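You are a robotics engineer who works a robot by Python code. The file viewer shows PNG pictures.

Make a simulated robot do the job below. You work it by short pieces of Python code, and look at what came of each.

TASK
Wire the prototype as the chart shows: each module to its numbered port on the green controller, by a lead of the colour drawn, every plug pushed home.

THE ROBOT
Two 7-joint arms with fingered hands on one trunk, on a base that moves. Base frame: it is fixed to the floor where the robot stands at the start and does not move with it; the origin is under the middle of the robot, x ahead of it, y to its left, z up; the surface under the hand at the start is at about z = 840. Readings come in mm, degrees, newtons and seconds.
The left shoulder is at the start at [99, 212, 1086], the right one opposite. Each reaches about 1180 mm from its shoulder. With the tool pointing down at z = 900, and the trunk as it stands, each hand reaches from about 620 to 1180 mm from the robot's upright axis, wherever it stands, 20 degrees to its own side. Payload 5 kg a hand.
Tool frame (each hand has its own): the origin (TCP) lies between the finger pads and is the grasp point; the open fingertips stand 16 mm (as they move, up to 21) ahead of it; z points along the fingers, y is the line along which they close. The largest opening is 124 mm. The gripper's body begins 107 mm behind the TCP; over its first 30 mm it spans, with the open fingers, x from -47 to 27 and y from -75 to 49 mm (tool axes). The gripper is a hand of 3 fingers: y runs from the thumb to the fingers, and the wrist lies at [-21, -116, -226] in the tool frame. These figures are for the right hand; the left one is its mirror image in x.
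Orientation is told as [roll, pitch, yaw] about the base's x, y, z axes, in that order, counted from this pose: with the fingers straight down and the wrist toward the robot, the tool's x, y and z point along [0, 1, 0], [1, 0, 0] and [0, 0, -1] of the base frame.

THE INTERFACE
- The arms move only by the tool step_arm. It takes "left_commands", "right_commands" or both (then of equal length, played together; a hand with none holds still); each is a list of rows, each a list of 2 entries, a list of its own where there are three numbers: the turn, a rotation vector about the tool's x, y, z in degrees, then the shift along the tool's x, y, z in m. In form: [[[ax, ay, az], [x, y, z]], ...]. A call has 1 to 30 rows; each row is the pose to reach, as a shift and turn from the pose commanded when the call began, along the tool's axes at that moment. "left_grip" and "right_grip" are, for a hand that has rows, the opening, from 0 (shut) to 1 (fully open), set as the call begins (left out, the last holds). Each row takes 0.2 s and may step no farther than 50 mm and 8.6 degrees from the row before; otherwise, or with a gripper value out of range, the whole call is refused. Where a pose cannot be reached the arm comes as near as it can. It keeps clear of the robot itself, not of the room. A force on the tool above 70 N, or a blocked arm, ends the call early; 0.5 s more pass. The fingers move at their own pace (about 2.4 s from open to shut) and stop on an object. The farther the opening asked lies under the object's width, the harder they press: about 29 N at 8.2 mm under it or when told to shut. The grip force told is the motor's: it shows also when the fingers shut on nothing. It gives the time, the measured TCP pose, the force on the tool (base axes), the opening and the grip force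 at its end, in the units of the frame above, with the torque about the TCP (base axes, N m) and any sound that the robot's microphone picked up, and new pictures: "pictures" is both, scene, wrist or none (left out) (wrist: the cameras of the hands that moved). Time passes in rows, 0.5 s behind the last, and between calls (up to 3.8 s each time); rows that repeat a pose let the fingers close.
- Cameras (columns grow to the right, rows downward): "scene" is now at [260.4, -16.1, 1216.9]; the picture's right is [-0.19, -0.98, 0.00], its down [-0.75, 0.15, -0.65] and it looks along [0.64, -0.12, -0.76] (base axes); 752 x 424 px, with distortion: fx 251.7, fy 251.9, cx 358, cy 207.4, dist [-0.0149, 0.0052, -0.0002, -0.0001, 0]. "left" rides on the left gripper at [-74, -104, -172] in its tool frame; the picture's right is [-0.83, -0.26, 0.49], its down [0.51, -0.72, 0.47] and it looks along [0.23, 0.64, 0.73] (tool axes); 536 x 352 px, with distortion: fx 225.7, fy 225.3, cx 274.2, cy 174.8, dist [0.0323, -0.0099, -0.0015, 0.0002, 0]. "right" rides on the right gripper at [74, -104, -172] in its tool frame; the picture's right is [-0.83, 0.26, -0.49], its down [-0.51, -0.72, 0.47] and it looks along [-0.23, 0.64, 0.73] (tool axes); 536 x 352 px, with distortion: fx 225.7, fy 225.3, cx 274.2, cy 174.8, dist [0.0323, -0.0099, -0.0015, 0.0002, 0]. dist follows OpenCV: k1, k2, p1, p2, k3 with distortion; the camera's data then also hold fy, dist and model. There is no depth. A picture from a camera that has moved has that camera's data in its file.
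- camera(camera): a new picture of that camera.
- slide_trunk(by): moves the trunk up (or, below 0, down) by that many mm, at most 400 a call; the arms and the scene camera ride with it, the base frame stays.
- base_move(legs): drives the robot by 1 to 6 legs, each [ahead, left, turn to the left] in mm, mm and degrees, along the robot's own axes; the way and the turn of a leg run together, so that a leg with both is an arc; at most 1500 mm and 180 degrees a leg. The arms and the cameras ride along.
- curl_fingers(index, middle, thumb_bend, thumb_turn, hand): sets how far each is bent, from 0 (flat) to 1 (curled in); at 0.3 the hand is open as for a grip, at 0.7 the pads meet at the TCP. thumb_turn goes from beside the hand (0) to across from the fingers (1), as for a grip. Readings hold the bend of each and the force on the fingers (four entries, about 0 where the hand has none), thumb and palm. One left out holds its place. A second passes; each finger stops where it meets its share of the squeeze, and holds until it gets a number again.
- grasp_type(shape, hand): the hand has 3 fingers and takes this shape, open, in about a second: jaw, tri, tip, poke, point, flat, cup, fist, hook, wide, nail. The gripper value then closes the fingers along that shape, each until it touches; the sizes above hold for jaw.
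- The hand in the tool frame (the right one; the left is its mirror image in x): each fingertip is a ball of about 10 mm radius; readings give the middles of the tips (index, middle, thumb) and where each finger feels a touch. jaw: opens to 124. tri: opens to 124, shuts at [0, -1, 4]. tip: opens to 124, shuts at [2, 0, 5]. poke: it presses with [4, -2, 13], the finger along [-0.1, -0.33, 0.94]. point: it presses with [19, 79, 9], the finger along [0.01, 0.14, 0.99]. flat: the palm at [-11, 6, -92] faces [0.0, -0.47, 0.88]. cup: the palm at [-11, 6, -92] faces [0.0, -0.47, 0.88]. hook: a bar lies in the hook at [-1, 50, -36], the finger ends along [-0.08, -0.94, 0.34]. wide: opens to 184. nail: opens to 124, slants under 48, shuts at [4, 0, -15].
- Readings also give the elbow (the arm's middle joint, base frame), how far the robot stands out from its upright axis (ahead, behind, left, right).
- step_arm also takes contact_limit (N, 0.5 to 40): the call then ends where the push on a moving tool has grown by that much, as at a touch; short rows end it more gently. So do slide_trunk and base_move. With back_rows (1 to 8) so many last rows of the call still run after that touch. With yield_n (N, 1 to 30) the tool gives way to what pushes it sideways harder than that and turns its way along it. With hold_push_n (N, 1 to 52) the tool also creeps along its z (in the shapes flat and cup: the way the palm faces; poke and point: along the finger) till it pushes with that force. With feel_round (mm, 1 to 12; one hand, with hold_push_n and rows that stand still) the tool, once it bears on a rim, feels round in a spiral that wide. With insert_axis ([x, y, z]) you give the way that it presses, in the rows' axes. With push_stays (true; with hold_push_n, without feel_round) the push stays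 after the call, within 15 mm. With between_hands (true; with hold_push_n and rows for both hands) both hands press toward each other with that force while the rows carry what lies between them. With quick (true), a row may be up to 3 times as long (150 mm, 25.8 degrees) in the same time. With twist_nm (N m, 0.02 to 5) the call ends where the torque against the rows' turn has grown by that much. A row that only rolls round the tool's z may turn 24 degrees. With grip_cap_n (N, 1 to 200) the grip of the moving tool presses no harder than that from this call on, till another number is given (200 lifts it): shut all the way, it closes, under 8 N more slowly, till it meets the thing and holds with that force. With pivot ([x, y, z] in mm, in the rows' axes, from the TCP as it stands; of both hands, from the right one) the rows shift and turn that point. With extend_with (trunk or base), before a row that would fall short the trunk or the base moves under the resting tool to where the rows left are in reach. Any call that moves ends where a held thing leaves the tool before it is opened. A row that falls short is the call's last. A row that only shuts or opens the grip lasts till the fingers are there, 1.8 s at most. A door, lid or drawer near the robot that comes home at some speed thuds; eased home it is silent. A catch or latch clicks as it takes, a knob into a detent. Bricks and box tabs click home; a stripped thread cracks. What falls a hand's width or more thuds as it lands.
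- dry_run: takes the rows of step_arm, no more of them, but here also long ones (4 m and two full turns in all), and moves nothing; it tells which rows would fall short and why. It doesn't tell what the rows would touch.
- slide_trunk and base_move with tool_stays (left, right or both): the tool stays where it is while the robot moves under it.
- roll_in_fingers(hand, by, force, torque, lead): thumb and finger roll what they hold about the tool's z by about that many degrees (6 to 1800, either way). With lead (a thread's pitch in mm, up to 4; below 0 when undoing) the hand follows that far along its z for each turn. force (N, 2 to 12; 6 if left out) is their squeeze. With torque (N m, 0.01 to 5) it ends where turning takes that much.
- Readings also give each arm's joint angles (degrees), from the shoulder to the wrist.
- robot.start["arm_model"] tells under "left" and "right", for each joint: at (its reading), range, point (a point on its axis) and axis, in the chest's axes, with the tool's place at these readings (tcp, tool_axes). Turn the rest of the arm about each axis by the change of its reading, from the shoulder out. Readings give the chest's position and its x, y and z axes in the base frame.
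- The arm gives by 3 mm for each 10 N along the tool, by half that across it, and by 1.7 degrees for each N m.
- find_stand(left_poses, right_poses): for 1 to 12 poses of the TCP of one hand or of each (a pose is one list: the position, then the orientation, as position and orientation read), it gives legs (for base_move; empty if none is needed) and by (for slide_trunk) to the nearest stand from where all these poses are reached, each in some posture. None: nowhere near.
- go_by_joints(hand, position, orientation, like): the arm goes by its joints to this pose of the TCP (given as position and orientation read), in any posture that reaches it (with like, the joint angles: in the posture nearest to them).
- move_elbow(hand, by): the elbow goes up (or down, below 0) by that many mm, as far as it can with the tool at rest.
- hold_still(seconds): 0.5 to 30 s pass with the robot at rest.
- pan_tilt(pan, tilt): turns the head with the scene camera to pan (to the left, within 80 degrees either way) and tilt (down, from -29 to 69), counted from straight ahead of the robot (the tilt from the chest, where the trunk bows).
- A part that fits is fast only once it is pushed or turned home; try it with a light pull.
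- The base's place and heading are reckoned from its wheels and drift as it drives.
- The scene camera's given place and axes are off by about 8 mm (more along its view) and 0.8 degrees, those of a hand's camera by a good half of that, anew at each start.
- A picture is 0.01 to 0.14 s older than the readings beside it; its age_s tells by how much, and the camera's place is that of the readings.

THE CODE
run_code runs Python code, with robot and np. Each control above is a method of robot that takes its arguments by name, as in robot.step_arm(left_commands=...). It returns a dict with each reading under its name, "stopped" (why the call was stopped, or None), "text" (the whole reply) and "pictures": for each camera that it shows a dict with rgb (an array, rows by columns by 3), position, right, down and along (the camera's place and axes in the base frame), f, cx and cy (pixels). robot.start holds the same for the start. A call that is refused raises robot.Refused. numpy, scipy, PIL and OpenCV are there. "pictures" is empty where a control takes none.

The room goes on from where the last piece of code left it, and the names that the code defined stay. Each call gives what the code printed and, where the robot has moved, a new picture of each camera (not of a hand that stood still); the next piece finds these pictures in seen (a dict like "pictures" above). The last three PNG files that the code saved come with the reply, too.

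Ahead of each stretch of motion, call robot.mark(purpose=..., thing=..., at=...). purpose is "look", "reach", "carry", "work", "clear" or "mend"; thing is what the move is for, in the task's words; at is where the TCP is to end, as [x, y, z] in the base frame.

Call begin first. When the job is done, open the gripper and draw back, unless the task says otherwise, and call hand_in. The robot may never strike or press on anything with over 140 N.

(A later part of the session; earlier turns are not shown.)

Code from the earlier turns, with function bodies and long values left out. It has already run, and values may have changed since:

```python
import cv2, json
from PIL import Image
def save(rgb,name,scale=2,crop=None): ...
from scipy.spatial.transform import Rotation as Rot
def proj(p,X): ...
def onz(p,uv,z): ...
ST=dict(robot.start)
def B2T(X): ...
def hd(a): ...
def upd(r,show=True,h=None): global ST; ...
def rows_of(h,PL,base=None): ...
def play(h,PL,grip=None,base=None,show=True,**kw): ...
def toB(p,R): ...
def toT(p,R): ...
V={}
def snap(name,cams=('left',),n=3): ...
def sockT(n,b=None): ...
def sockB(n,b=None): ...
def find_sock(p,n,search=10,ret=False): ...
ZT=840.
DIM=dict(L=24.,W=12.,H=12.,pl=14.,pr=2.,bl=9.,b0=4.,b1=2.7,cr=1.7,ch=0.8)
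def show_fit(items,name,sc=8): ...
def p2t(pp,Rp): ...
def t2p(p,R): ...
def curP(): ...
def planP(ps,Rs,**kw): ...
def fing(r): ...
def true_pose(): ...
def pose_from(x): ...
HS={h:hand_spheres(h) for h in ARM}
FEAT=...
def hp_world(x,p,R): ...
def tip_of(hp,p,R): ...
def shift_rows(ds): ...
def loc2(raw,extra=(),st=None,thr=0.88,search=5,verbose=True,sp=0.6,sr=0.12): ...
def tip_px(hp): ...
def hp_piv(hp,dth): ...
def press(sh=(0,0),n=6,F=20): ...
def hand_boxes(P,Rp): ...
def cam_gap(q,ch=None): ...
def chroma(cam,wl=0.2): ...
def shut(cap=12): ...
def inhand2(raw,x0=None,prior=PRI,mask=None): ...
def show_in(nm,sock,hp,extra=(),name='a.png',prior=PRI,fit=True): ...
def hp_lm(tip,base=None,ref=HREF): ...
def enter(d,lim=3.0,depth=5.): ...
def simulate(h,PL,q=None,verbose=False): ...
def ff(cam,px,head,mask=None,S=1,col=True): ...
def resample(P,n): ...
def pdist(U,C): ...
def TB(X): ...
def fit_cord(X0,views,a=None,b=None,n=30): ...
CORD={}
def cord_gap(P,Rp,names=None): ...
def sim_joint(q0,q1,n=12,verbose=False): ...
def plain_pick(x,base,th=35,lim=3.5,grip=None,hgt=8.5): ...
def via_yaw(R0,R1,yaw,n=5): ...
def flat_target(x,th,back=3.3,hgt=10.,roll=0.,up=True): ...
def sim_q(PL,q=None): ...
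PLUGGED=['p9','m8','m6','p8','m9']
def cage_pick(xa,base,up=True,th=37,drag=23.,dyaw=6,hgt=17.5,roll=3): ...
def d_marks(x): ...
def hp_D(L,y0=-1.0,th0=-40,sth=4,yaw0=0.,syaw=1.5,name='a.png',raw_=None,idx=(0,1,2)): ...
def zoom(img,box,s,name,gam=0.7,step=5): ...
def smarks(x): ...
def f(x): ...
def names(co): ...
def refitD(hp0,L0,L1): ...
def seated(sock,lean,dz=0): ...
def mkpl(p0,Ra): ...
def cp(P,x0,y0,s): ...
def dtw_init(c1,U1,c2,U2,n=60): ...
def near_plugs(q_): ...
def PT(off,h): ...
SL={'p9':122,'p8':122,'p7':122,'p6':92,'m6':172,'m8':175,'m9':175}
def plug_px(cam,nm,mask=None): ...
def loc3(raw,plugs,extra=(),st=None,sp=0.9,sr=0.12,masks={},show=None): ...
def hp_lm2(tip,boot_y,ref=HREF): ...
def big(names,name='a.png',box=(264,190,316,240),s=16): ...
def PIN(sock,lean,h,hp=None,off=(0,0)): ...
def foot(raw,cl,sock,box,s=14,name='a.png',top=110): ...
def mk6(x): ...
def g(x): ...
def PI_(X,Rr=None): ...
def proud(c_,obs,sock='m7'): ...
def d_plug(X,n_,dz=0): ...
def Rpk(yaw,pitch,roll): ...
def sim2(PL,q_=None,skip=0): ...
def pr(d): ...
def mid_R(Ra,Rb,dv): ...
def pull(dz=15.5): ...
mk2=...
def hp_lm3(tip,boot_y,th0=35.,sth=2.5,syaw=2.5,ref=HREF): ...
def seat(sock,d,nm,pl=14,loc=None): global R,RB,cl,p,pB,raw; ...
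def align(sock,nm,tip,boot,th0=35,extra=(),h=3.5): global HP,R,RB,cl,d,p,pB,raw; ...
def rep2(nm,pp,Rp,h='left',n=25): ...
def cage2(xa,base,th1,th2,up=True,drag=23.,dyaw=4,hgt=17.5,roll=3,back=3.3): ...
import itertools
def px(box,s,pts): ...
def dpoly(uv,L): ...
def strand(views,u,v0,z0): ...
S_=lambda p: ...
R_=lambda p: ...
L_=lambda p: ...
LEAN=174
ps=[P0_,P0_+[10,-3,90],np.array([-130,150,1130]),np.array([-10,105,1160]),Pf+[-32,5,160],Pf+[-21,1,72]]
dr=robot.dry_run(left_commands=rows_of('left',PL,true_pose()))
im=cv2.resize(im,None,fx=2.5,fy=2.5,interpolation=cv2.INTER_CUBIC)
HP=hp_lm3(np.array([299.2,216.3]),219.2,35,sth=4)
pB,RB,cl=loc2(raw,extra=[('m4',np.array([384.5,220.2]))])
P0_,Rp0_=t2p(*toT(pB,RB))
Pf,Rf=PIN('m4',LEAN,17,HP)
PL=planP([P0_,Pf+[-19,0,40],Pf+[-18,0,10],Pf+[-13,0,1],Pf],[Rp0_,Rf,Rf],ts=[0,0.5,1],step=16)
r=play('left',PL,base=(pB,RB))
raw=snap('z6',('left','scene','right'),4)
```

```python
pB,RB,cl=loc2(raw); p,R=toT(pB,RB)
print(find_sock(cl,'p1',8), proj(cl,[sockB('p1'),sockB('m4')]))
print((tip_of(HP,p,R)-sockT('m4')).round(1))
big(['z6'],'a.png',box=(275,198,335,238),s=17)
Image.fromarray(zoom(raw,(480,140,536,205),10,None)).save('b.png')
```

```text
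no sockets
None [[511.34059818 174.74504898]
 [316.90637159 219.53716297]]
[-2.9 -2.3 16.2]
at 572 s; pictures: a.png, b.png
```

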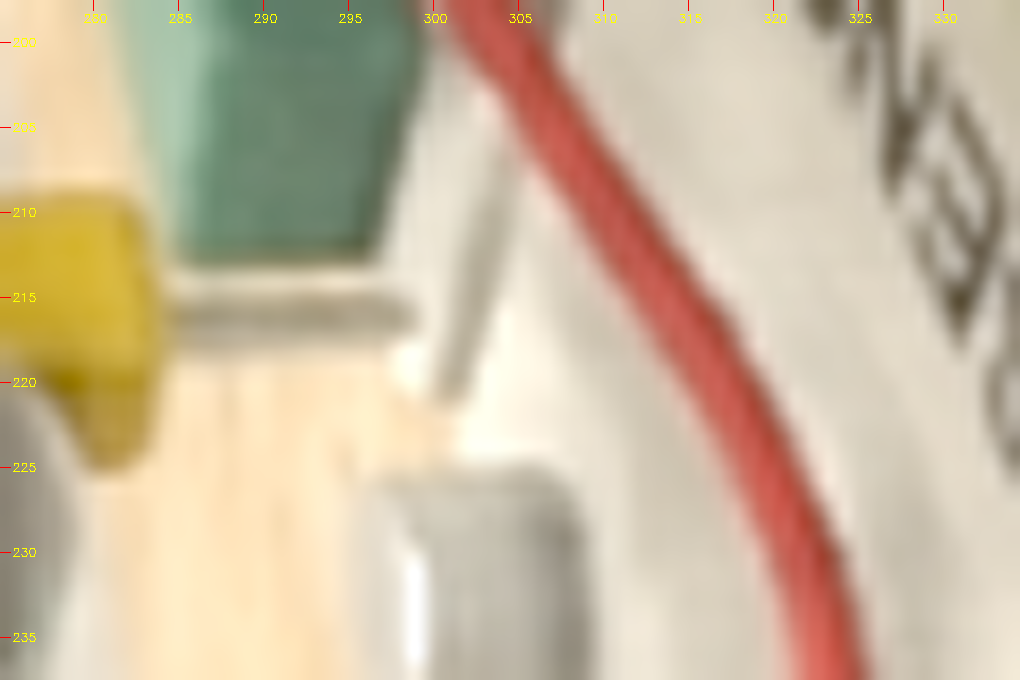

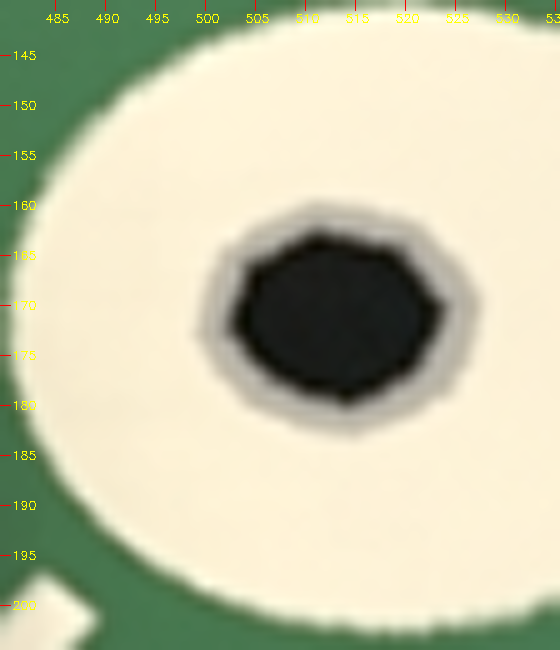

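```python
pB,RB,cl=loc2(raw,extra=[('p1',np.array([513.3,171.3]))]); p,R=toT(pB,RB)
print(proj(cl,[sockB('m4')]),(tip_of(HP,p,R)-sockT('m4')).round(1),hp_world(HP,p,R)[1][:,0].round(3))
P,Rp=PIN('m4',LEAN,4,HP); P0_,Rp0_=t2p(p,R); print((P-P0_).round(1),np.degrees(Rot.from_matrix(Rp@Rp0_.T).as_rotvec()).round(1))
d2=sim2(planP([P0_,P],[Rp0_,Rp],step=10)); pr(d2)
r=play('left',planP([P0_,P],[Rp0_,Rp],step=10),base=(pB,RB)); fing(r)
raw=snap('z7',('left',),5); pB,RB,cl=loc2(raw); p,R=toT(pB,RB)
print(proj(cl,[sockB('m4'),sockB('p1')]),(tip_of(HP,p,R)-sockT('m4')).round(1))
big(['z7'],'a.png',box=(265,195,325,240),s=17)
Image.fromarray(zoom(raw,(440,135,536,215),9,None)).save('b.png')
```

```text
n [-0.21  0.76  0.22 -0.03 -0.02  0.03] {'p1': [0.1, -0.3]}
[[317.27373657 218.60475124]] [-2.1 -1.9 16.5] [-0.001 -0.006 -1.   ]
[  2.    1.7 -12.5] [ 0.3 -0.1 -0. ]
{'n': 2, 'q': [89.0, 59.0, -66.0, 102.0, 104.0, -28.0, -92.0], 'ez': 1055, 'err': 0.0, 'mm': 41, 'jump': 0, 'cam': 99, 'table': 79, 'boxes': 23, 'feat': 26, 'plugs': 14}
left t 572.3 p [944.2, -208.6, 909.8] o [52.7, -7.6, -116.7] F [-0.9, 0.1, 1.2] w 5.8 g 14.1 q [89.3, 59.2, -65.6, 102.7, 103.8, -27.6, -92.1] elb [594.7, 346.9, 1057.6]
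  | left joints allow a turn about the tool's z of: [210.0, -20.0]
   tips [[-6.3, 10.9, -13.8], [13.1, -3.2, -71.3], [-2.9, -15.6, -18.2]] ff [11.0, 0.0, 0.0, 0.1, 11.0, 0.1] T [0.02, -0.02, 0.01] {'left_touch': [[-3.0, 4.0, -11.4], None, [-2.6, -7.6, -13.3]]}
n [-0.09  1.12  0.13 -0.03 -0.01  0.03] {'p1': [0.0, -0.4]}
[[305.08101211 215.05902707]
 [475.47427905 158.20978509]] [0.4 0.7 5.5]
at 573 s; pictures: scene, left, a.png, b.png
```

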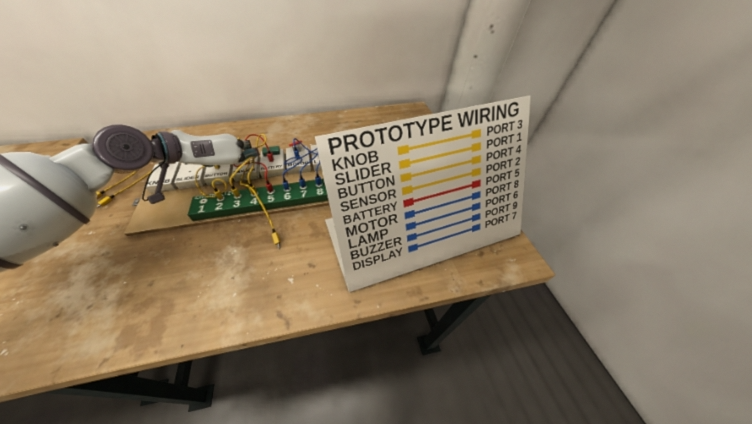

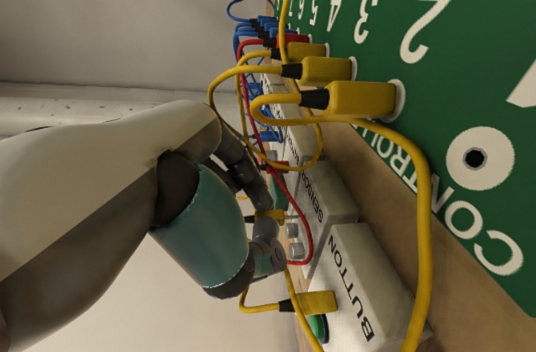

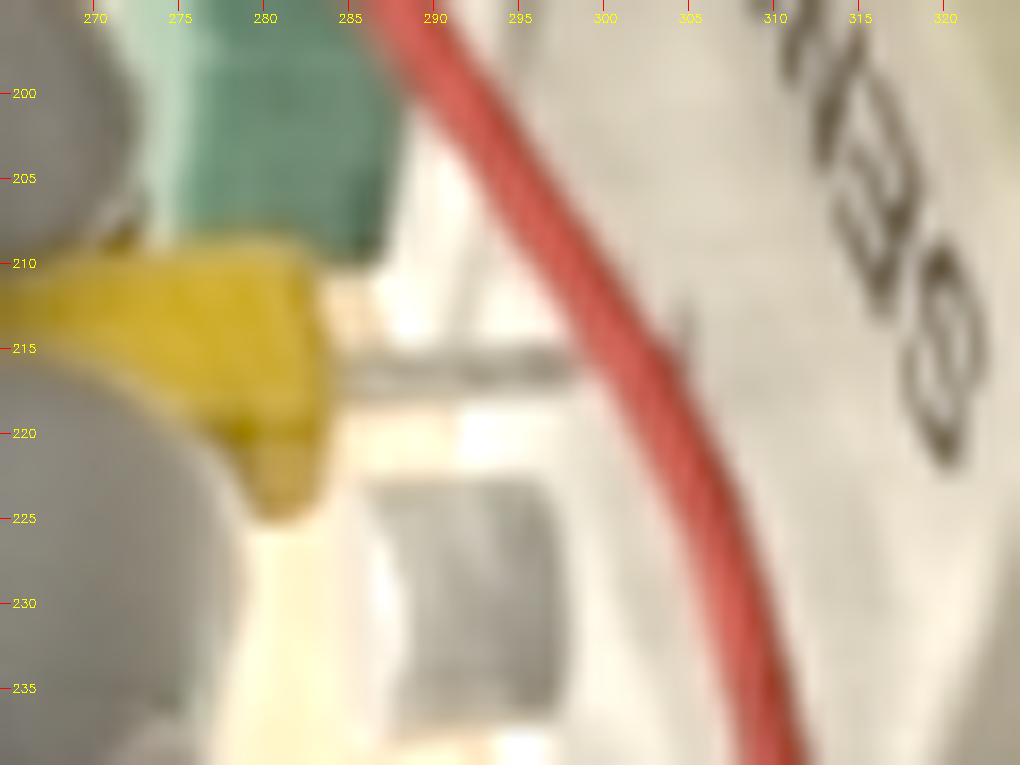

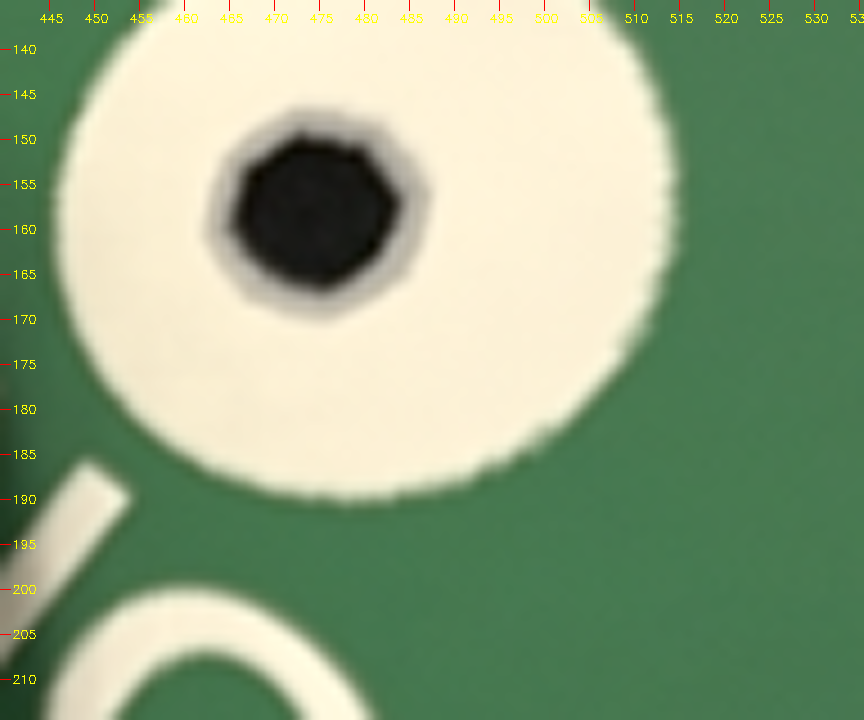

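```python
pB,RB,cl=loc2(raw,extra=[('p1',np.array([475.0,158.0])),('m4',np.array([304.7,214.8]))]); p,R=toT(pB,RB)
d=tip_of(HP,p,R)-sockT('m4'); print(d.round(1))
Pe,Re=PIN('m4',LEAN,-16,HP); pe,re=p2t(Pe,Re); X=pe+HS['left'][:,:3]@re.T; print(np.c_[X,X[:,2]-HS['left'][:,3]-878.8][[0,1,2,3,14,15,16]].round())
robot.mark(purpose='work',thing='yellow plug into SENSOR',at=[float(v) for v in np.array(ST['left_position'])+[0,0,-20]])
ok=seat('m4',d,'z8'); print(ok)
```

```text
n [ 0.03  1.08  0.15 -0.07  0.02  0.01] {'p1': [0.1, -0.2], 'm4': [-0.1, -0.1]}
[0.4 0.8 5.3]
[[116.  56. 895.   6.]
 [119.  84. 894.   5.]
 [106.  37. 901.  11.]
 [117. 110. 896.   4.]
 [-34. 203. 922.  21.]
 [-19. 192. 948.  55.]
 [ -0. 182. 971.  70.]]
left t 574.2 p [944.6, -207.4, 899.8] o [52.6, -7.6, -116.7] F [-0.9, 1.7, 2.8] w 5.9 g 13.9 q [88.3, 58.9, -65.5, 102.4, 103.8, -27.2, -92.8] elb [593.9, 342.4, 1053.6]
STOPPED: stopped in row 3 (left hand): the force on the tool changed by as much as was asked; the commanded pose now lies on the row's line, as far along as the tool got
  | left joints allow a turn about the tool's z of: [210.0, -20.0] | stopped in row 3 (left hand): the force on the tool changed by as much as was asked; the commanded pose now lies on the row's line, as far along as the tool got
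   tips [[-6.3, 10.9, -13.8], [13.1, -3.2, -71.3], [-1.3, -15.8, -16.8]] ff [11.0, 0.0, 0.1, 0.0, 12.0, 0.0] T [0.05, 0.06, 0.03] {'left_touch': [[-3.6, 3.8, -13.2], None, [-5.0, -9.4, -12.1]]}
depth 4.7
False
at 574 s; pictures: scene, left, a.png
```

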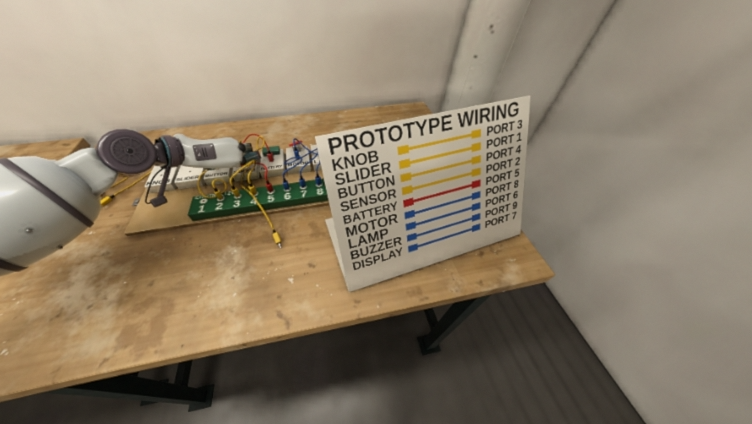

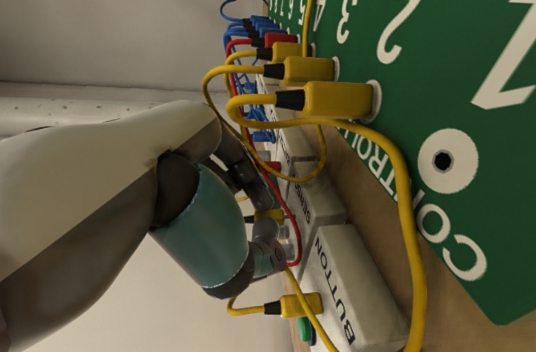

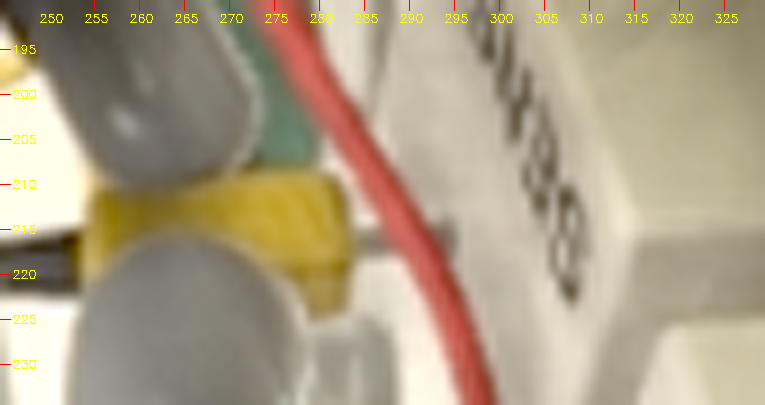

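```python
r=press(0.5*hd(LEAN)[:2]+[0,0.4],n=9,F=24); raw=snap('z9',('left',),3)
if 'snap' in r['text']:
    r=pull(14); raw=snap('z10',('left',),3); big(['z9','z10'],'a.png',box=(245,190,330,235),s=9)
else: big(['z9'],'a.png',box=(245,190,330,235),s=12)
```

```text
left t 576.4 p [942.5, -205.8, 885.9] o [52.9, -7.7, -116.6] F [-2.6, 5.0, 18.1] w 5.6 g 29.0 q [86.3, 58.6, -64.7, 101.9, 104.2, -26.4, -94.7] elb [591.6, 344.0, 1042.4]
  | left joints allow a turn about the tool's z of: [210.0, -260.0] | heard: snap
   tips [[-6.3, 10.9, -13.8], [13.1, -3.2, -71.3], [1.6, -15.4, -18.3]] ff [26.5, 0.0, 0.0, 0.0, 31.0, 0.1] T [0.08, 0.16, -0.02] {'left_touch': [[-0.4, 3.4, -8.5], None, [-0.3, -7.8, -9.4]]}
left t 577.0 p [943.5, -207.1, 888.3] o [52.6, -7.6, -116.8] F [-4.3, 6.3, -3.3] w 5.3 g 29.4 q [86.7, 58.6, -64.7, 102.1, 103.7, -27.1, -93.9] elb [593.9, 344.0, 1042.7]
  | left joints allow a turn about the tool's z of: [210.0, -130.0]
   tips [[-6.3, 10.9, -13.8], [13.1, -3.2, -71.3], [0.0, -16.6, -16.9]] ff [27.5, 0.1, 0.0, 0.0, 30.6, 0.0] T [0.01, -0.04, 0.03] {'left_touch': [[-1.4, 4.3, -8.8], None, [0.6, -8.1, -11.1]]}
at 577 s; pictures: scene, left, a.png
```

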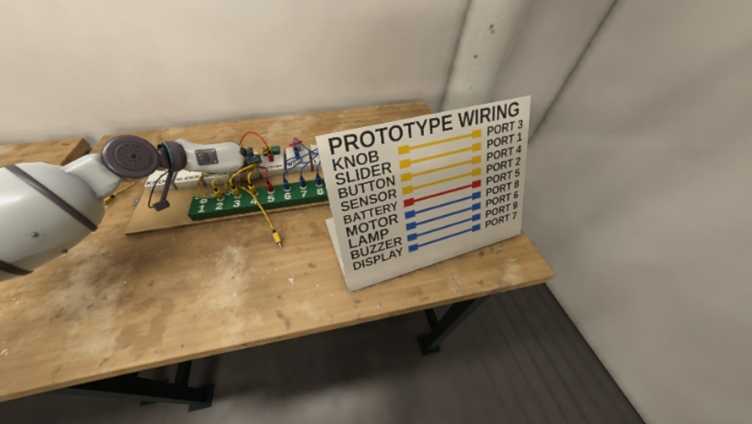

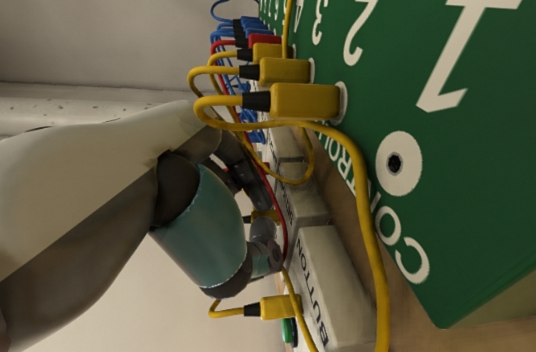

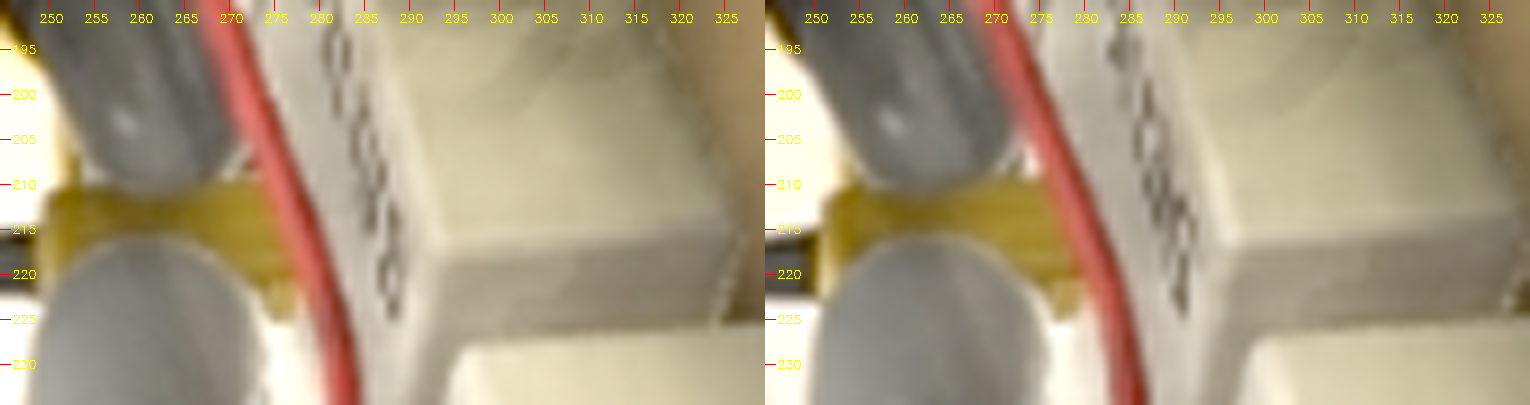

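```python
PLUGGED.append('m4'); SL['m4']=LEAN
xa=np.array([83.8,430.9,135.4])
P,Rp=flat_target(xa,32,hgt=17.5,roll=-3,up=False); Ph=P-36*Rp[:,2]
P0_,Rp0_=curP(); P1=P0_-22*Rp0_[:,2]+[0,0,8]; P2=P0_-45*Rp0_[:,2]+[0,0,35]
print(P2,Ph,np.degrees(Rot.from_matrix(Rp@Rp0_.T).as_rotvec()),np.degrees(Rot.from_matrix(Rp@Rp0_.T).magnitude()))
res=[]
for dv in itertools.product((-30,0,30),repeat=3):
    PL=planP([P0_,P1,P2],[Rp0_,Rp0_],step=16,e1=False)+planP([P2,P2+[-25,15,110],np.array([60,230,1110]),np.array([100,380,1060]),Ph+[10,-10,70],Ph],[Rp0_,Rp0_,mid_R(Rp0_,Rp,dv),Rp,Rp],ts=[0,0.1,0.5,0.88,1],step=45,astep=8.3,e0=False)
    d_=sim2(PL,skip=6); res.append((dv,d_))
for dv,d_ in sorted(res,key=lambda t:(t[1]['err']>0.002,t[1]['jump']>22,-t[1]['mm']))[:8]: print(dv,end=' '); pr(d_)
```

```text
[ 80.71499132  78.30484575 956.59259441] [ 99.71235643 412.96426238 888.96523608] [-23.56930459  12.89705462 141.1792883 ] 143.71303901545568
(-30, 30, -30) {'n': 31, 'q': [107.0, 55.0, -85.0, 88.0, 33.0, -103.0, 67.0], 'ez': 1117, 'err': 0.0, 'mm': 8, 'jump': 10, 'cam': 99, 'table': 87, 'boxes': 42, 'feat': 64, 'plugs': 78}
(-30, 30, 0) {'n': 30, 'q': [106.0, 55.0, -83.0, 88.0, 32.0, -104.0, 67.0], 'ez': 1114, 'err': 0.0, 'mm': 8, 'jump': 14, 'cam': 99, 'table': 87, 'boxes': 42, 'feat': 64, 'plugs': 78}
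(-30, 30, 30) {'n': 30, 'q': [105.0, 55.0, -82.0, 88.0, 31.0, -104.0, 66.0], 'ez': 1108, 'err': 0.0, 'mm': 8, 'jump': 16, 'cam': 99, 'table': 87, 'boxes': 42, 'feat': 64, 'plugs': 78}
(0, 30, -30) {'n': 30, 'q': [103.0, 55.0, -78.0, 88.0, 30.0, -105.0, 65.0], 'ez': 1098, 'err': 0.0, 'mm': 7, 'jump': 14, 'cam': 99, 'table': 87, 'boxes': 42, 'feat': 64, 'plugs': 78}
(0, 30, 0) {'n': 29, 'q': [102.0, 55.0, -77.0, 88.0, 29.0, -105.0, 65.0], 'ez': 1095, 'err': 0.0, 'mm': 7, 'jump': 17, 'cam': 99, 'table': 87, 'boxes': 42, 'feat': 64, 'plugs': 78}
(0, 30, 30) {'n': 29, 'q': [101.0, 54.0, -75.0, 88.0, 28.0, -105.0, 64.0], 'ez': 1088, 'err': 0.0, 'mm': 6, 'jump': 19, 'cam': 99, 'table': 87, 'boxes': 42, 'feat': 64, 'plugs': 78}
(-30, 0, -30) {'n': 30, 'q': [100.0, 54.0, -74.0, 88.0, 27.0, -106.0, 63.0], 'ez': 1086, 'err': 0.0, 'mm': 6, 'jump': 20, 'cam': 99, 'table': 87, 'boxes': 42, 'feat': 64, 'plugs': 78}
(30, 30, -30) {'n': 31, 'q': [98.0, 54.0, -71.0, 88.0, 26.0, -106.0, 62.0], 'ez': 1076, 'err': 0.0, 'mm': 5, 'jump': 14, 'cam': 89, 'table': 87, 'boxes': 42, 'feat': 64, 'plugs': 78}
at 577 s; pictures: none, as the robot has not moved
```

```python
dv=(-30,30,-30)
PL=planP([P0_,P1,P2],[Rp0_,Rp0_],step=16,e1=False)+planP([P2,P2+[-25,15,110],np.array([60,230,1110]),np.array([100,380,1060]),Ph+[10,-10,70],Ph],[Rp0_,Rp0_,mid_R(Rp0_,Rp,dv),Rp,Rp],ts=[0,0.1,0.5,0.88,1],step=45,astep=8.3,e0=False)
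d_=sim2(PL,skip=6); pr(d_)
for th2 in (37,34):
    PLc,x1=cage2(xa,PL[-1],32,th2,False,back=6.3,dyaw=4); dc=sim2(PLc,d_['q']); pr(dc)
HD=np.array([-3.3,0.1,-9.4,-35.1,-1.6,4.6])
Pk,Rk=t2p(*toT(*PLc[-1]))
for lean in (80,90,100,110,120):
    Pf,Rf=PIN('p1',lean,24,HD); Pe,Re=PIN('p1',lean,-14.5,HD)
    Ppause=np.array([-215,230,1290.])
    PLh=planP([Pk,Pk+[0,0,150],np.array([80,425,1300]),np.array([-60,330,1380]),Ppause],[Rk,Rk,mid_R(Rk,Rf,[0,0,0]),Rf],ts=[0,0.08,0.5,1],step=46,astep=8.3)
    dh=sim2(PLh,dc['q'],skip=3); print(lean,end=' '); pr(dh)
    PLd=planP([Ppause,Ppause+[0,0,-110],np.array([-150,210,1090]),np.array([-60,180,1050]),Pf+[-8,3,70],Pf],[Rf,Rf],step=34); dd=sim2(PLd,dh['q']); print('    ',end=''); pr(dd)
    de=sim2(planP([Pf,Pe],[Rf,Re],step=10),dd['q']); print('    ',end=''); pr(de); print('    ',near_plugs(de['q']))
    pe,re=p2t(Pe,Re); X=pe+HS['left'][:,:3]@re.T; print('    ',np.c_[X,X[:,2]-HS['left'][:,3]-878.8][[0,1,2,3,6,7]].round().astype(int).tolist())
```

```text
{'n': 31, 'q': [107.0, 55.0, -85.0, 88.0, 33.0, -103.0, 67.0], 'ez': 1117, 'err': 0.0, 'mm': 8, 'jump': 10, 'cam': 99, 'table': 87, 'boxes': 42, 'feat': 64, 'plugs': 78}
{'n': 9, 'q': [105.0, 53.0, -86.0, 85.0, 34.0, -107.0, 68.0], 'ez': 1102, 'err': 0.0, 'mm': 7, 'jump': 3, 'cam': 99, 'table': 41, 'boxes': 20, 'feat': 21, 'plugs': 60}
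{'n': 9, 'q': [105.0, 54.0, -85.0, 87.0, 35.0, -106.0, 70.0], 'ez': 1102, 'err': 0.0, 'mm': 9, 'jump': 2, 'cam': 99, 'table': 43, 'boxes': 21, 'feat': 29, 'plugs': 61}
80 {'n': 19, 'q': [110.0, 104.0, -52.0, 124.0, 139.0, -57.0, 36.0], 'ez': 1224, 'err': 0.0, 'mm': 5, 'jump': 8, 'cam': 99}
    {'n': 15, 'q': [93.0, 77.0, -76.0, 108.0, 127.0, -27.0, 14.0], 'ez': 1127, 'err': 0.0, 'mm': 15, 'jump': 4, 'cam': 99, 'table': 109, 'boxes': 46, 'feat': 102, 'plugs': 30}
    {'n': 6, 'q': [89.0, 76.0, -76.0, 106.0, 130.0, -25.0, 8.0], 'ez': 1114, 'err': 0.0, 'mm': 34, 'jump': 1, 'cam': 99, 'table': 71, 'boxes': 7, 'feat': 88, 'plugs': 26}
     []
     [[13, 162, 895, 7], [-14, 168, 896, 7], [35, 165, 900, 10], [-38, 177, 901, 8], [34, 195, 898, 7], [2, 201, 901, 10]]
90 {'n': 19, 'q': [114.0, 107.0, -54.0, 129.0, 130.0, -52.0, 49.0], 'ez': 1221, 'err': 0.0, 'mm': 5, 'jump': 8, 'cam': 99}
    {'n': 15, 'q': [94.0, 80.0, -79.0, 114.0, 104.0, -18.0, 40.0], 'ez': 1138, 'err': 0.0, 'mm': 10, 'jump': 4, 'cam': 99, 'table': 109, 'boxes': 46, 'feat': 105, 'plugs': 32}
    {'n': 6, 'q': [91.0, 78.0, -80.0, 112.0, 107.0, -15.0, 35.0], 'ez': 1126, 'err': 0.0, 'mm': 30, 'jump': 1, 'cam': 99, 'table': 71, 'boxes': 8, 'feat': 91, 'plugs': 28}
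     []
     [[13, 164, 895, 7], [-15, 165, 896, 7], [33, 171, 900, 10], [-41, 170, 901, 8], [27, 201, 898, 7], [-5, 201, 901, 10]]
100 {'n': 19, 'q': [117.0, 109.0, -54.0, 134.0, 118.0, -50.0, 64.0], 'ez': 1216, 'err': 0.0, 'mm': 5, 'jump': 9, 'cam': 99}
    {'n': 15, 'q': [94.0, 81.0, -81.0, 119.0, 59.0, -17.0, 89.0], 'ez': 1143, 'err': 0.0, 'mm': 5, 'jump': 6, 'cam': 99, 'table': 109, 'boxes': 46, 'feat': 110, 'plugs': 31}
    {'n': 6, 'q': [90.0, 80.0, -81.0, 117.0, 52.0, -14.0, 94.0], 'ez': 1129, 'err': 0.0, 'mm': 25, 'jump': 1, 'cam': 99, 'table': 71, 'boxes': 8, 'feat': 97, 'plugs': 27}
     []
     [[12, 166, 895, 7], [-16, 162, 896, 7], [31, 176, 900, 10], [-42, 163, 901, 8], [19, 205, 898, 7], [-12, 199, 901, 10]]
110 {'n': 19, 'q': [119.0, 110.0, -53.0, 138.0, 105.0, -51.0, 82.0], 'ez': 1212, 'err': 0.0, 'mm': 5, 'jump': 8, 'cam': 99}
    {'n': 15, 'q': [99.0, 82.0, -87.0, 124.0, 27.0, -25.0, 126.0], 'ez': 1148, 'err': 0.0, 'mm': 0, 'jump': 8, 'cam': 99, 'table': 109, 'boxes': 46, 'feat': 116, 'plugs': 29}
    {'n': 6, 'q': [95.0, 80.0, -87.0, 122.0, 18.0, -23.0, 133.0], 'ez': 1135, 'err': 0.0, 'mm': 20, 'jump': 2, 'cam': 99, 'table': 71, 'boxes': 8, 'feat': 104, 'plugs': 25}
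     []
     [[11, 168, 895, 7], [-16, 160, 896, 7], [28, 181, 900, 10], [-42, 156, 901, 8], [11, 208, 898, 7], [-19, 196, 901, 10]]
120 {'n': 19, 'q': [120.0, 109.0, -51.0, 142.0, 94.0, -57.0, 99.0], 'ez': 1209, 'err': 0.0, 'mm': 1, 'jump': 7, 'cam': 99}
    {'n': 15, 'q': [126.0, 79.0, -118.0, 128.0, 10.0, -36.0, 150.0], 'ez': 1181, 'err': 0.087, 'mm': 0, 'jump': 10, 'cam': 99, 'table': 109, 'boxes': 46, 'plugs': 26}
    {'n': 6, 'q': [122.0, 78.0, -118.0, 126.0, 2.0, -36.0, 156.0], 'ez': 1171, 'err': 0.0, 'mm': 15, 'jump': 1, 'cam': 99, 'table': 71, 'boxes': 8, 'feat': 112, 'plugs': 22}
     [('p2', 22, 1, [-16, 157, 896, 10])]
     [[9, 170, 895, 7], [-16, 157, 896, 7], [24, 186, 900, 10], [-40, 148, 901, 8], [3, 209, 898, 7], [-25, 193, 901, 10]]
at 577 s; pictures: none, as the robot has not moved
```

```python
r=robot.step_arm(left_commands=shift_rows([[-0.6,0.6,3.0]])); upd(r,True,'left')
if r['left_wrist_force'][2]<-4.5:
    robot.mark(purpose='clear',thing='yellow plug in SENSOR',at=[float(v) for v in toB(*p2t(P2,Rp0_))[0]])
    r=robot.step_arm(left_commands=shift_rows([[0,0,-2]]),left_grip=19/124); upd(r,True,'left')
    P0_,Rp0_=curP(); P1=P0_-22*Rp0_[:,2]+[0,0,8]; P2=P0_-45*Rp0_[:,2]+[0,0,35]
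    PL=planP([P0_,P1,P2],[Rp0_,Rp0_],step=16,e1=False)+planP([P2,P2+[-25,15,110],np.array([60,230,1110]),np.array([100,380,1060]),Ph+[10,-10,70],Ph],[Rp0_,Rp0_,mid_R(Rp0_,Rp,dv),Rp,Rp],ts=[0,0.1,0.5,0.88,1],step=45,astep=8.3,e0=False)
    print([t2p(*toT(*x))[0].round().tolist() for x in PL[:10]])
    k=8
    r=play('left',PL[:k],base=true_pose()); PLrest=PL[k:]
    snap('z11',('left','scene','right'),3)
    save(V['z11_scene']['rgb'],'b.png',5,(130,100,330,290))
    save(V['z11_right']['rgb'],'c.png',6,(20,120,190,270))
    save(V['z11_left']['rgb'],'a.png',3,(240,0,536,352))
```

```text
left t 577.6 p [942.4, -205.7, 888.9] o [52.5, -7.7, -116.8] F [-3.4, 5.6, -8.1] w 4.5 g 28.9 q [86.7, 58.7, -64.5, 102.2, 103.7, -27.2, -93.8] elb [594.0, 343.6, 1043.0]
  | left joints allow a turn about the tool's z of: [210.0, -20.0]
left t 578.8 p [944.2, -208.0, 890.7] o [52.8, -7.6, -116.7] F [0.2, -0.1, 0.2] w 20.4 g 0.1 q [86.8, 58.6, -64.4, 102.0, 103.7, -27.2, -93.8] elb [591.0, 344.2, 1045.2]
  | left joints allow a turn about the tool's z of: [210.0, -130.0]
[[113.0, 72.0, 904.0], [104.0, 73.0, 918.0], [96.0, 75.0, 931.0], [89.0, 77.0, 946.0], [82.0, 78.0, 960.0], [73.0, 87.0, 1002.0], [65.0, 102.0, 1040.0], [61.0, 119.0, 1064.0], [59.0, 140.0, 1081.0], [59.0, 166.0, 1091.0]]
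left t 581.0 p [904.7, -141.5, 1053.0] o [45.2, -10.5, -109.7] F [0.6, 0.1, -0.2] w 19.0 g 0.0 q [98.5, 69.0, -61.2, 112.2, 102.4, -38.2, -69.5] elb [560.9, 398.9, 1130.3]
  | left joints allow a turn about the tool's z of: [160.0, -20.0]
at 581 s; pictures: scene, left, b.png, c.png, a.png
```

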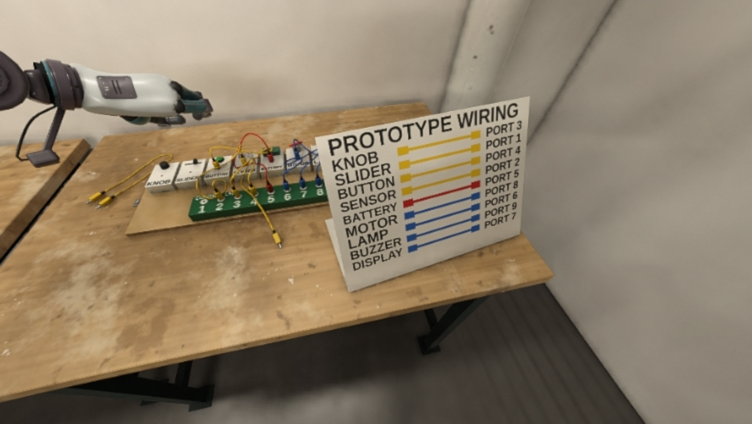

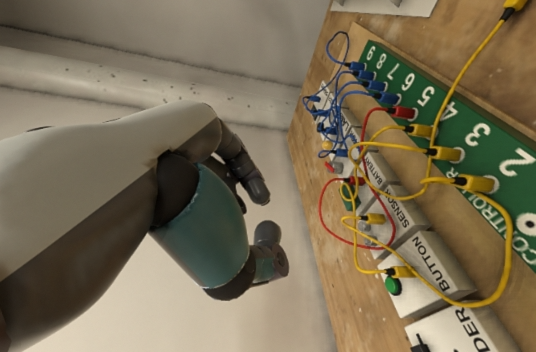

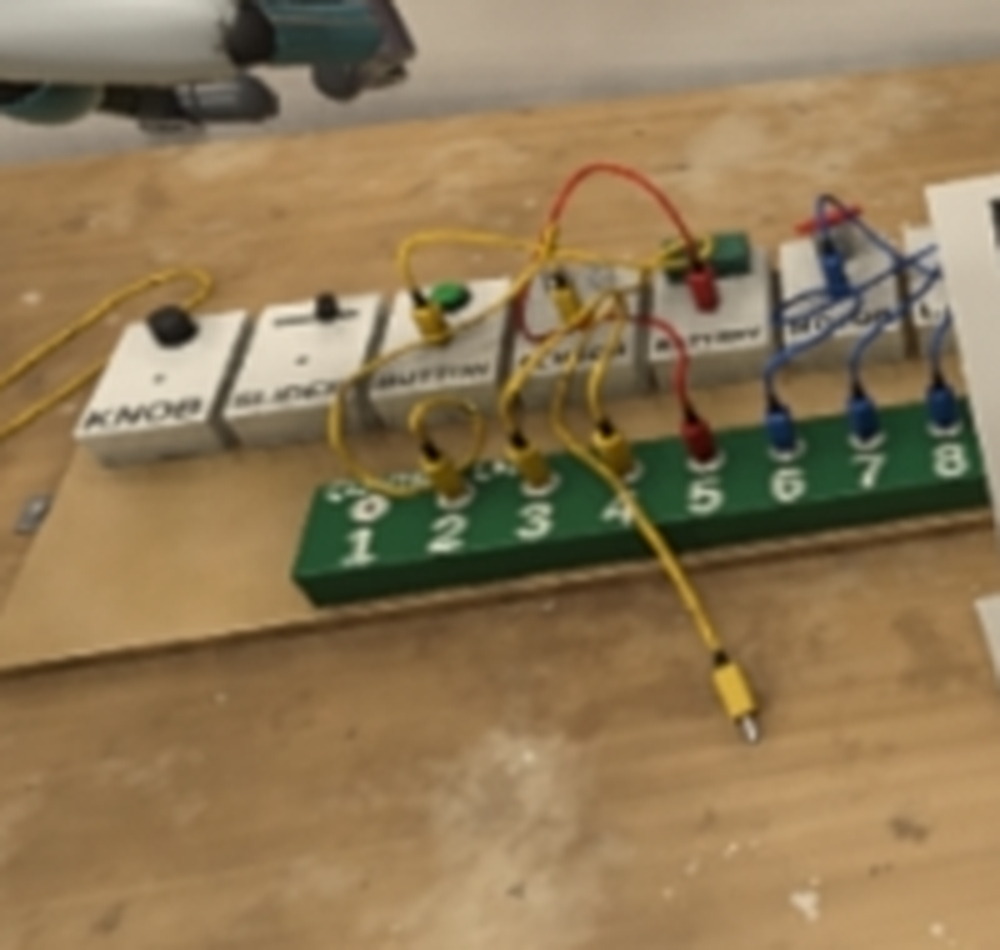

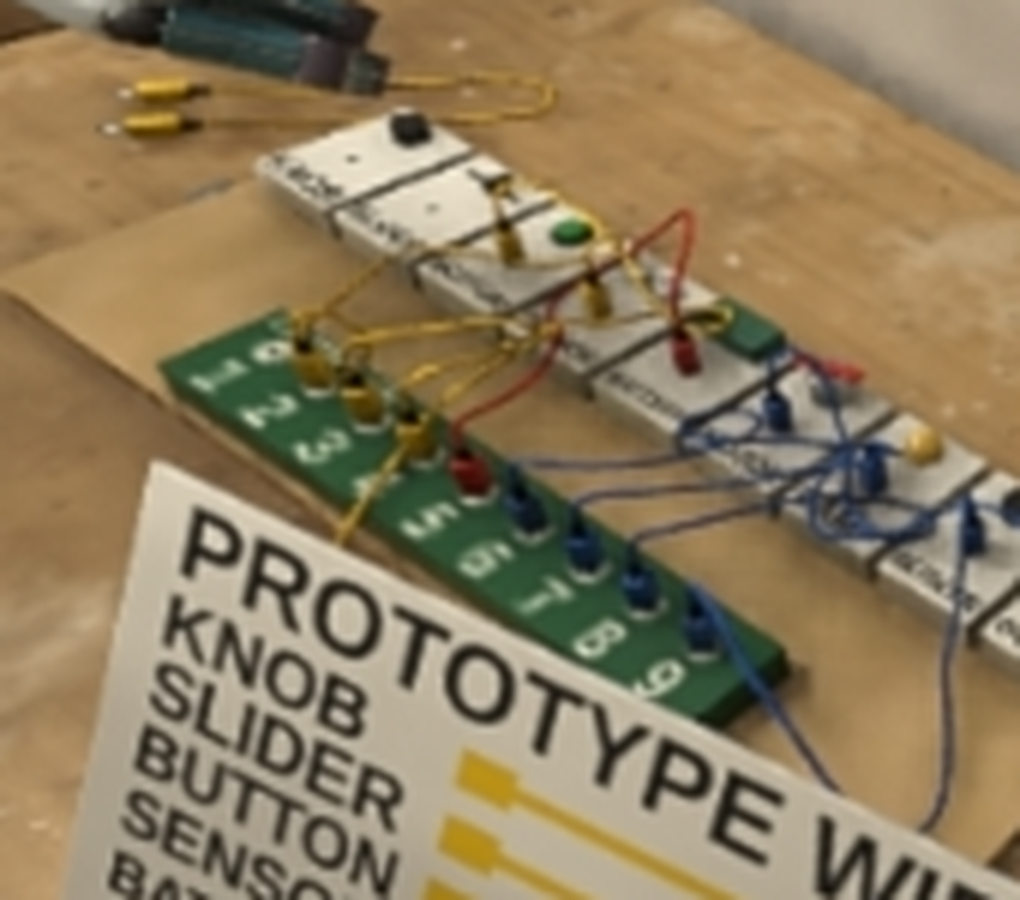

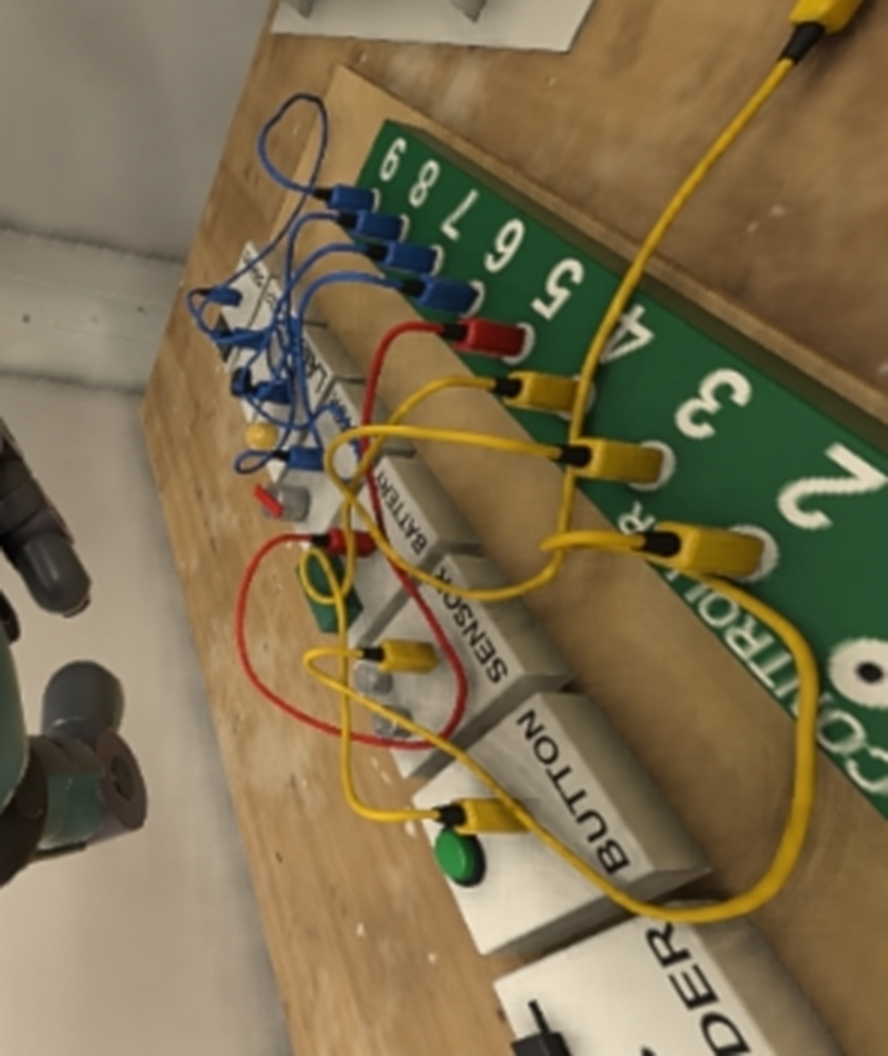

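```python
pr(sim2(PLrest))
dr=robot.dry_run(left_commands=rows_of('left',PLrest,true_pose())); print(dr['text'][:200])
if dr['text'].startswith('every row'):
    robot.mark(purpose='reach',thing='last yellow lead (for port 1)',at=[float(v) for v in PLrest[-1][0]])
    r=play('left',PLrest,22/124,base=true_pose())
    raw=snap('a1',('left','scene'),4); pB,RB,cl=loc2(raw)
    save(raw['rgb'],'a.png',6,(200,150,350,280))
```

```text
{'n': 22, 'q': [106.0, 55.0, -84.0, 88.0, 32.0, -103.0, 67.0], 'ez': 1116, 'err': 0.0, 'mm': 8, 'jump': 9, 'cam': 99, 'table': 87, 'boxes': 42, 'feat': 64, 'plugs': 78}
every row is in reach
left fingertips at the last pose, as now bent (base frame): [[1040.0, 140.0, 891.0], [1017.0, 121.0, 932.0], [1004.0, 122.0, 888.0]]
left t 585.9 p [1018.9, 142.1, 879.8] o [31.4, -6.6, 29.0] F [-0.4, 0.5, 0.0] w 21.1 g 0.2 q [106.8, 55.0, -83.5, 87.7, 32.6, -103.3, 67.1] elb [641.1, 304.6, 1113.4]
  | left joints allow a turn about the tool's z of: [160.0, -90.0]
n [-0.77 -0.1   0.5   0.01 -0.06  0.01] {'m1': [0.3, 0.0]}
at 586 s; pictures: scene, left, a.png
```

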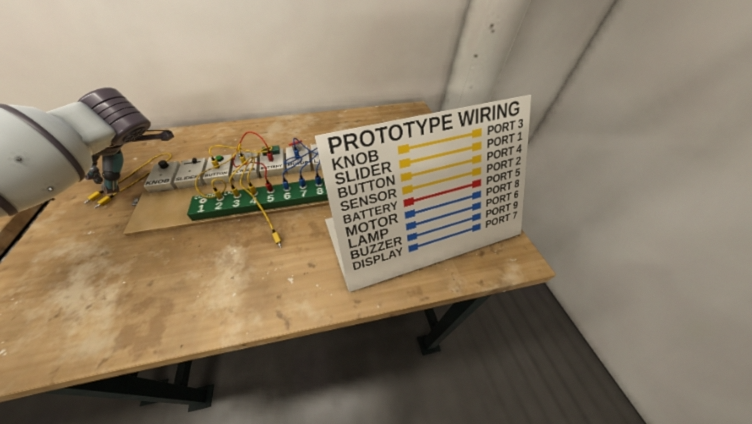

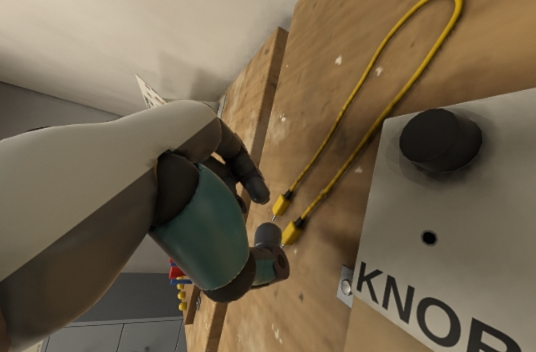

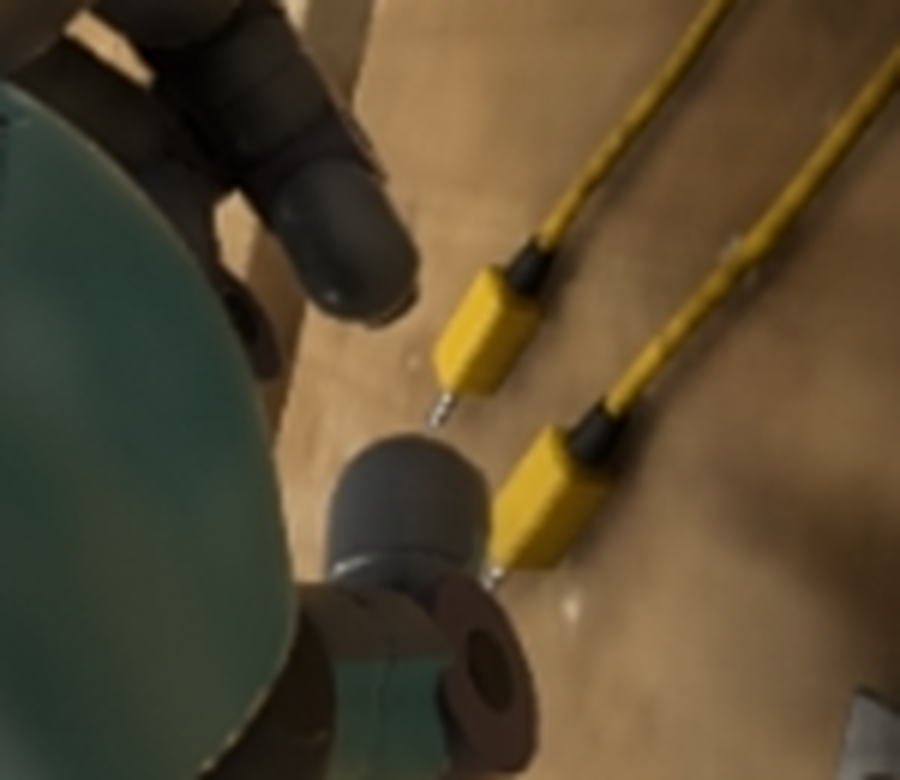

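```python
xa=ff(cl,(291.5,233),135,mk2); xb=ff(cl,(281.5,205),138,mk2); print(xa,xb,curP()[0])
c_,M_=pose_from([xa[0],xa[1],ZT+5.5,xa[2],0,0]); c2,M2=pose_from([xb[0],xb[1],ZT+5.5,xb[2],0,0]); show_fit([(cl,c_,M_,DIM),(cl,c2,M2,DIM)],'a.png')
print(FEAT[1],FEAT[2])
for th2 in (36,34):
  PL,x1=cage2(xa,(pB,RB),32,th2,False,back=4.5,dyaw=4); pr(sim2(PL))
for x in PL:
    p_,R__=toT(*x); X=p_+HS['left'][:,:3]@R__.T; print(t2p(p_,R__)[0].round(),X[14].round())
print(B2T(onz(cl,np.array([432,140.]),895)[0]),B2T(cl['position']))
```

```text
[ 83.80508637 433.81793066 142.79642437] [106.94790331 467.67123338 142.57061325] [101.45691508 412.50897927 891.33864991]
([148, -10, 0], [168, 10, 18]) ([150, -22, 0], [166, 22, 14])
{'n': 9, 'q': [104.0, 52.0, -84.0, 81.0, 36.0, -111.0, 71.0], 'ez': 1094, 'err': 0.0, 'mm': 3, 'jump': 3, 'cam': 99, 'table': 42, 'boxes': 21, 'feat': 16, 'plugs': 67}
{'n': 9, 'q': [104.0, 52.0, -83.0, 82.0, 36.0, -110.0, 73.0], 'ez': 1094, 'err': 0.0, 'mm': 4, 'jump': 2, 'cam': 99, 'table': 43, 'boxes': 21, 'feat': 22, 'plugs': 67}
[ 98. 419. 880.] [134. 239. 968.]
[ 93. 425. 870.] [142. 248. 956.]
[ 89. 430. 858.] [138. 254. 945.]
[ 84. 424. 858.] [134. 247. 945.]
[ 79. 418. 858.] [129. 241. 945.]
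[ 75. 412. 858.] [124. 235. 945.]
[ 76. 414. 856.] [136. 241. 943.]
[ 77. 415. 853.] [145. 245. 940.]
[ 78. 416. 849.] [145. 245. 936.]
[153.40667556 283.75707062 895.        ] [126.57387011 235.70151342 972.79898106]
at 586 s; pictures: a.png
```

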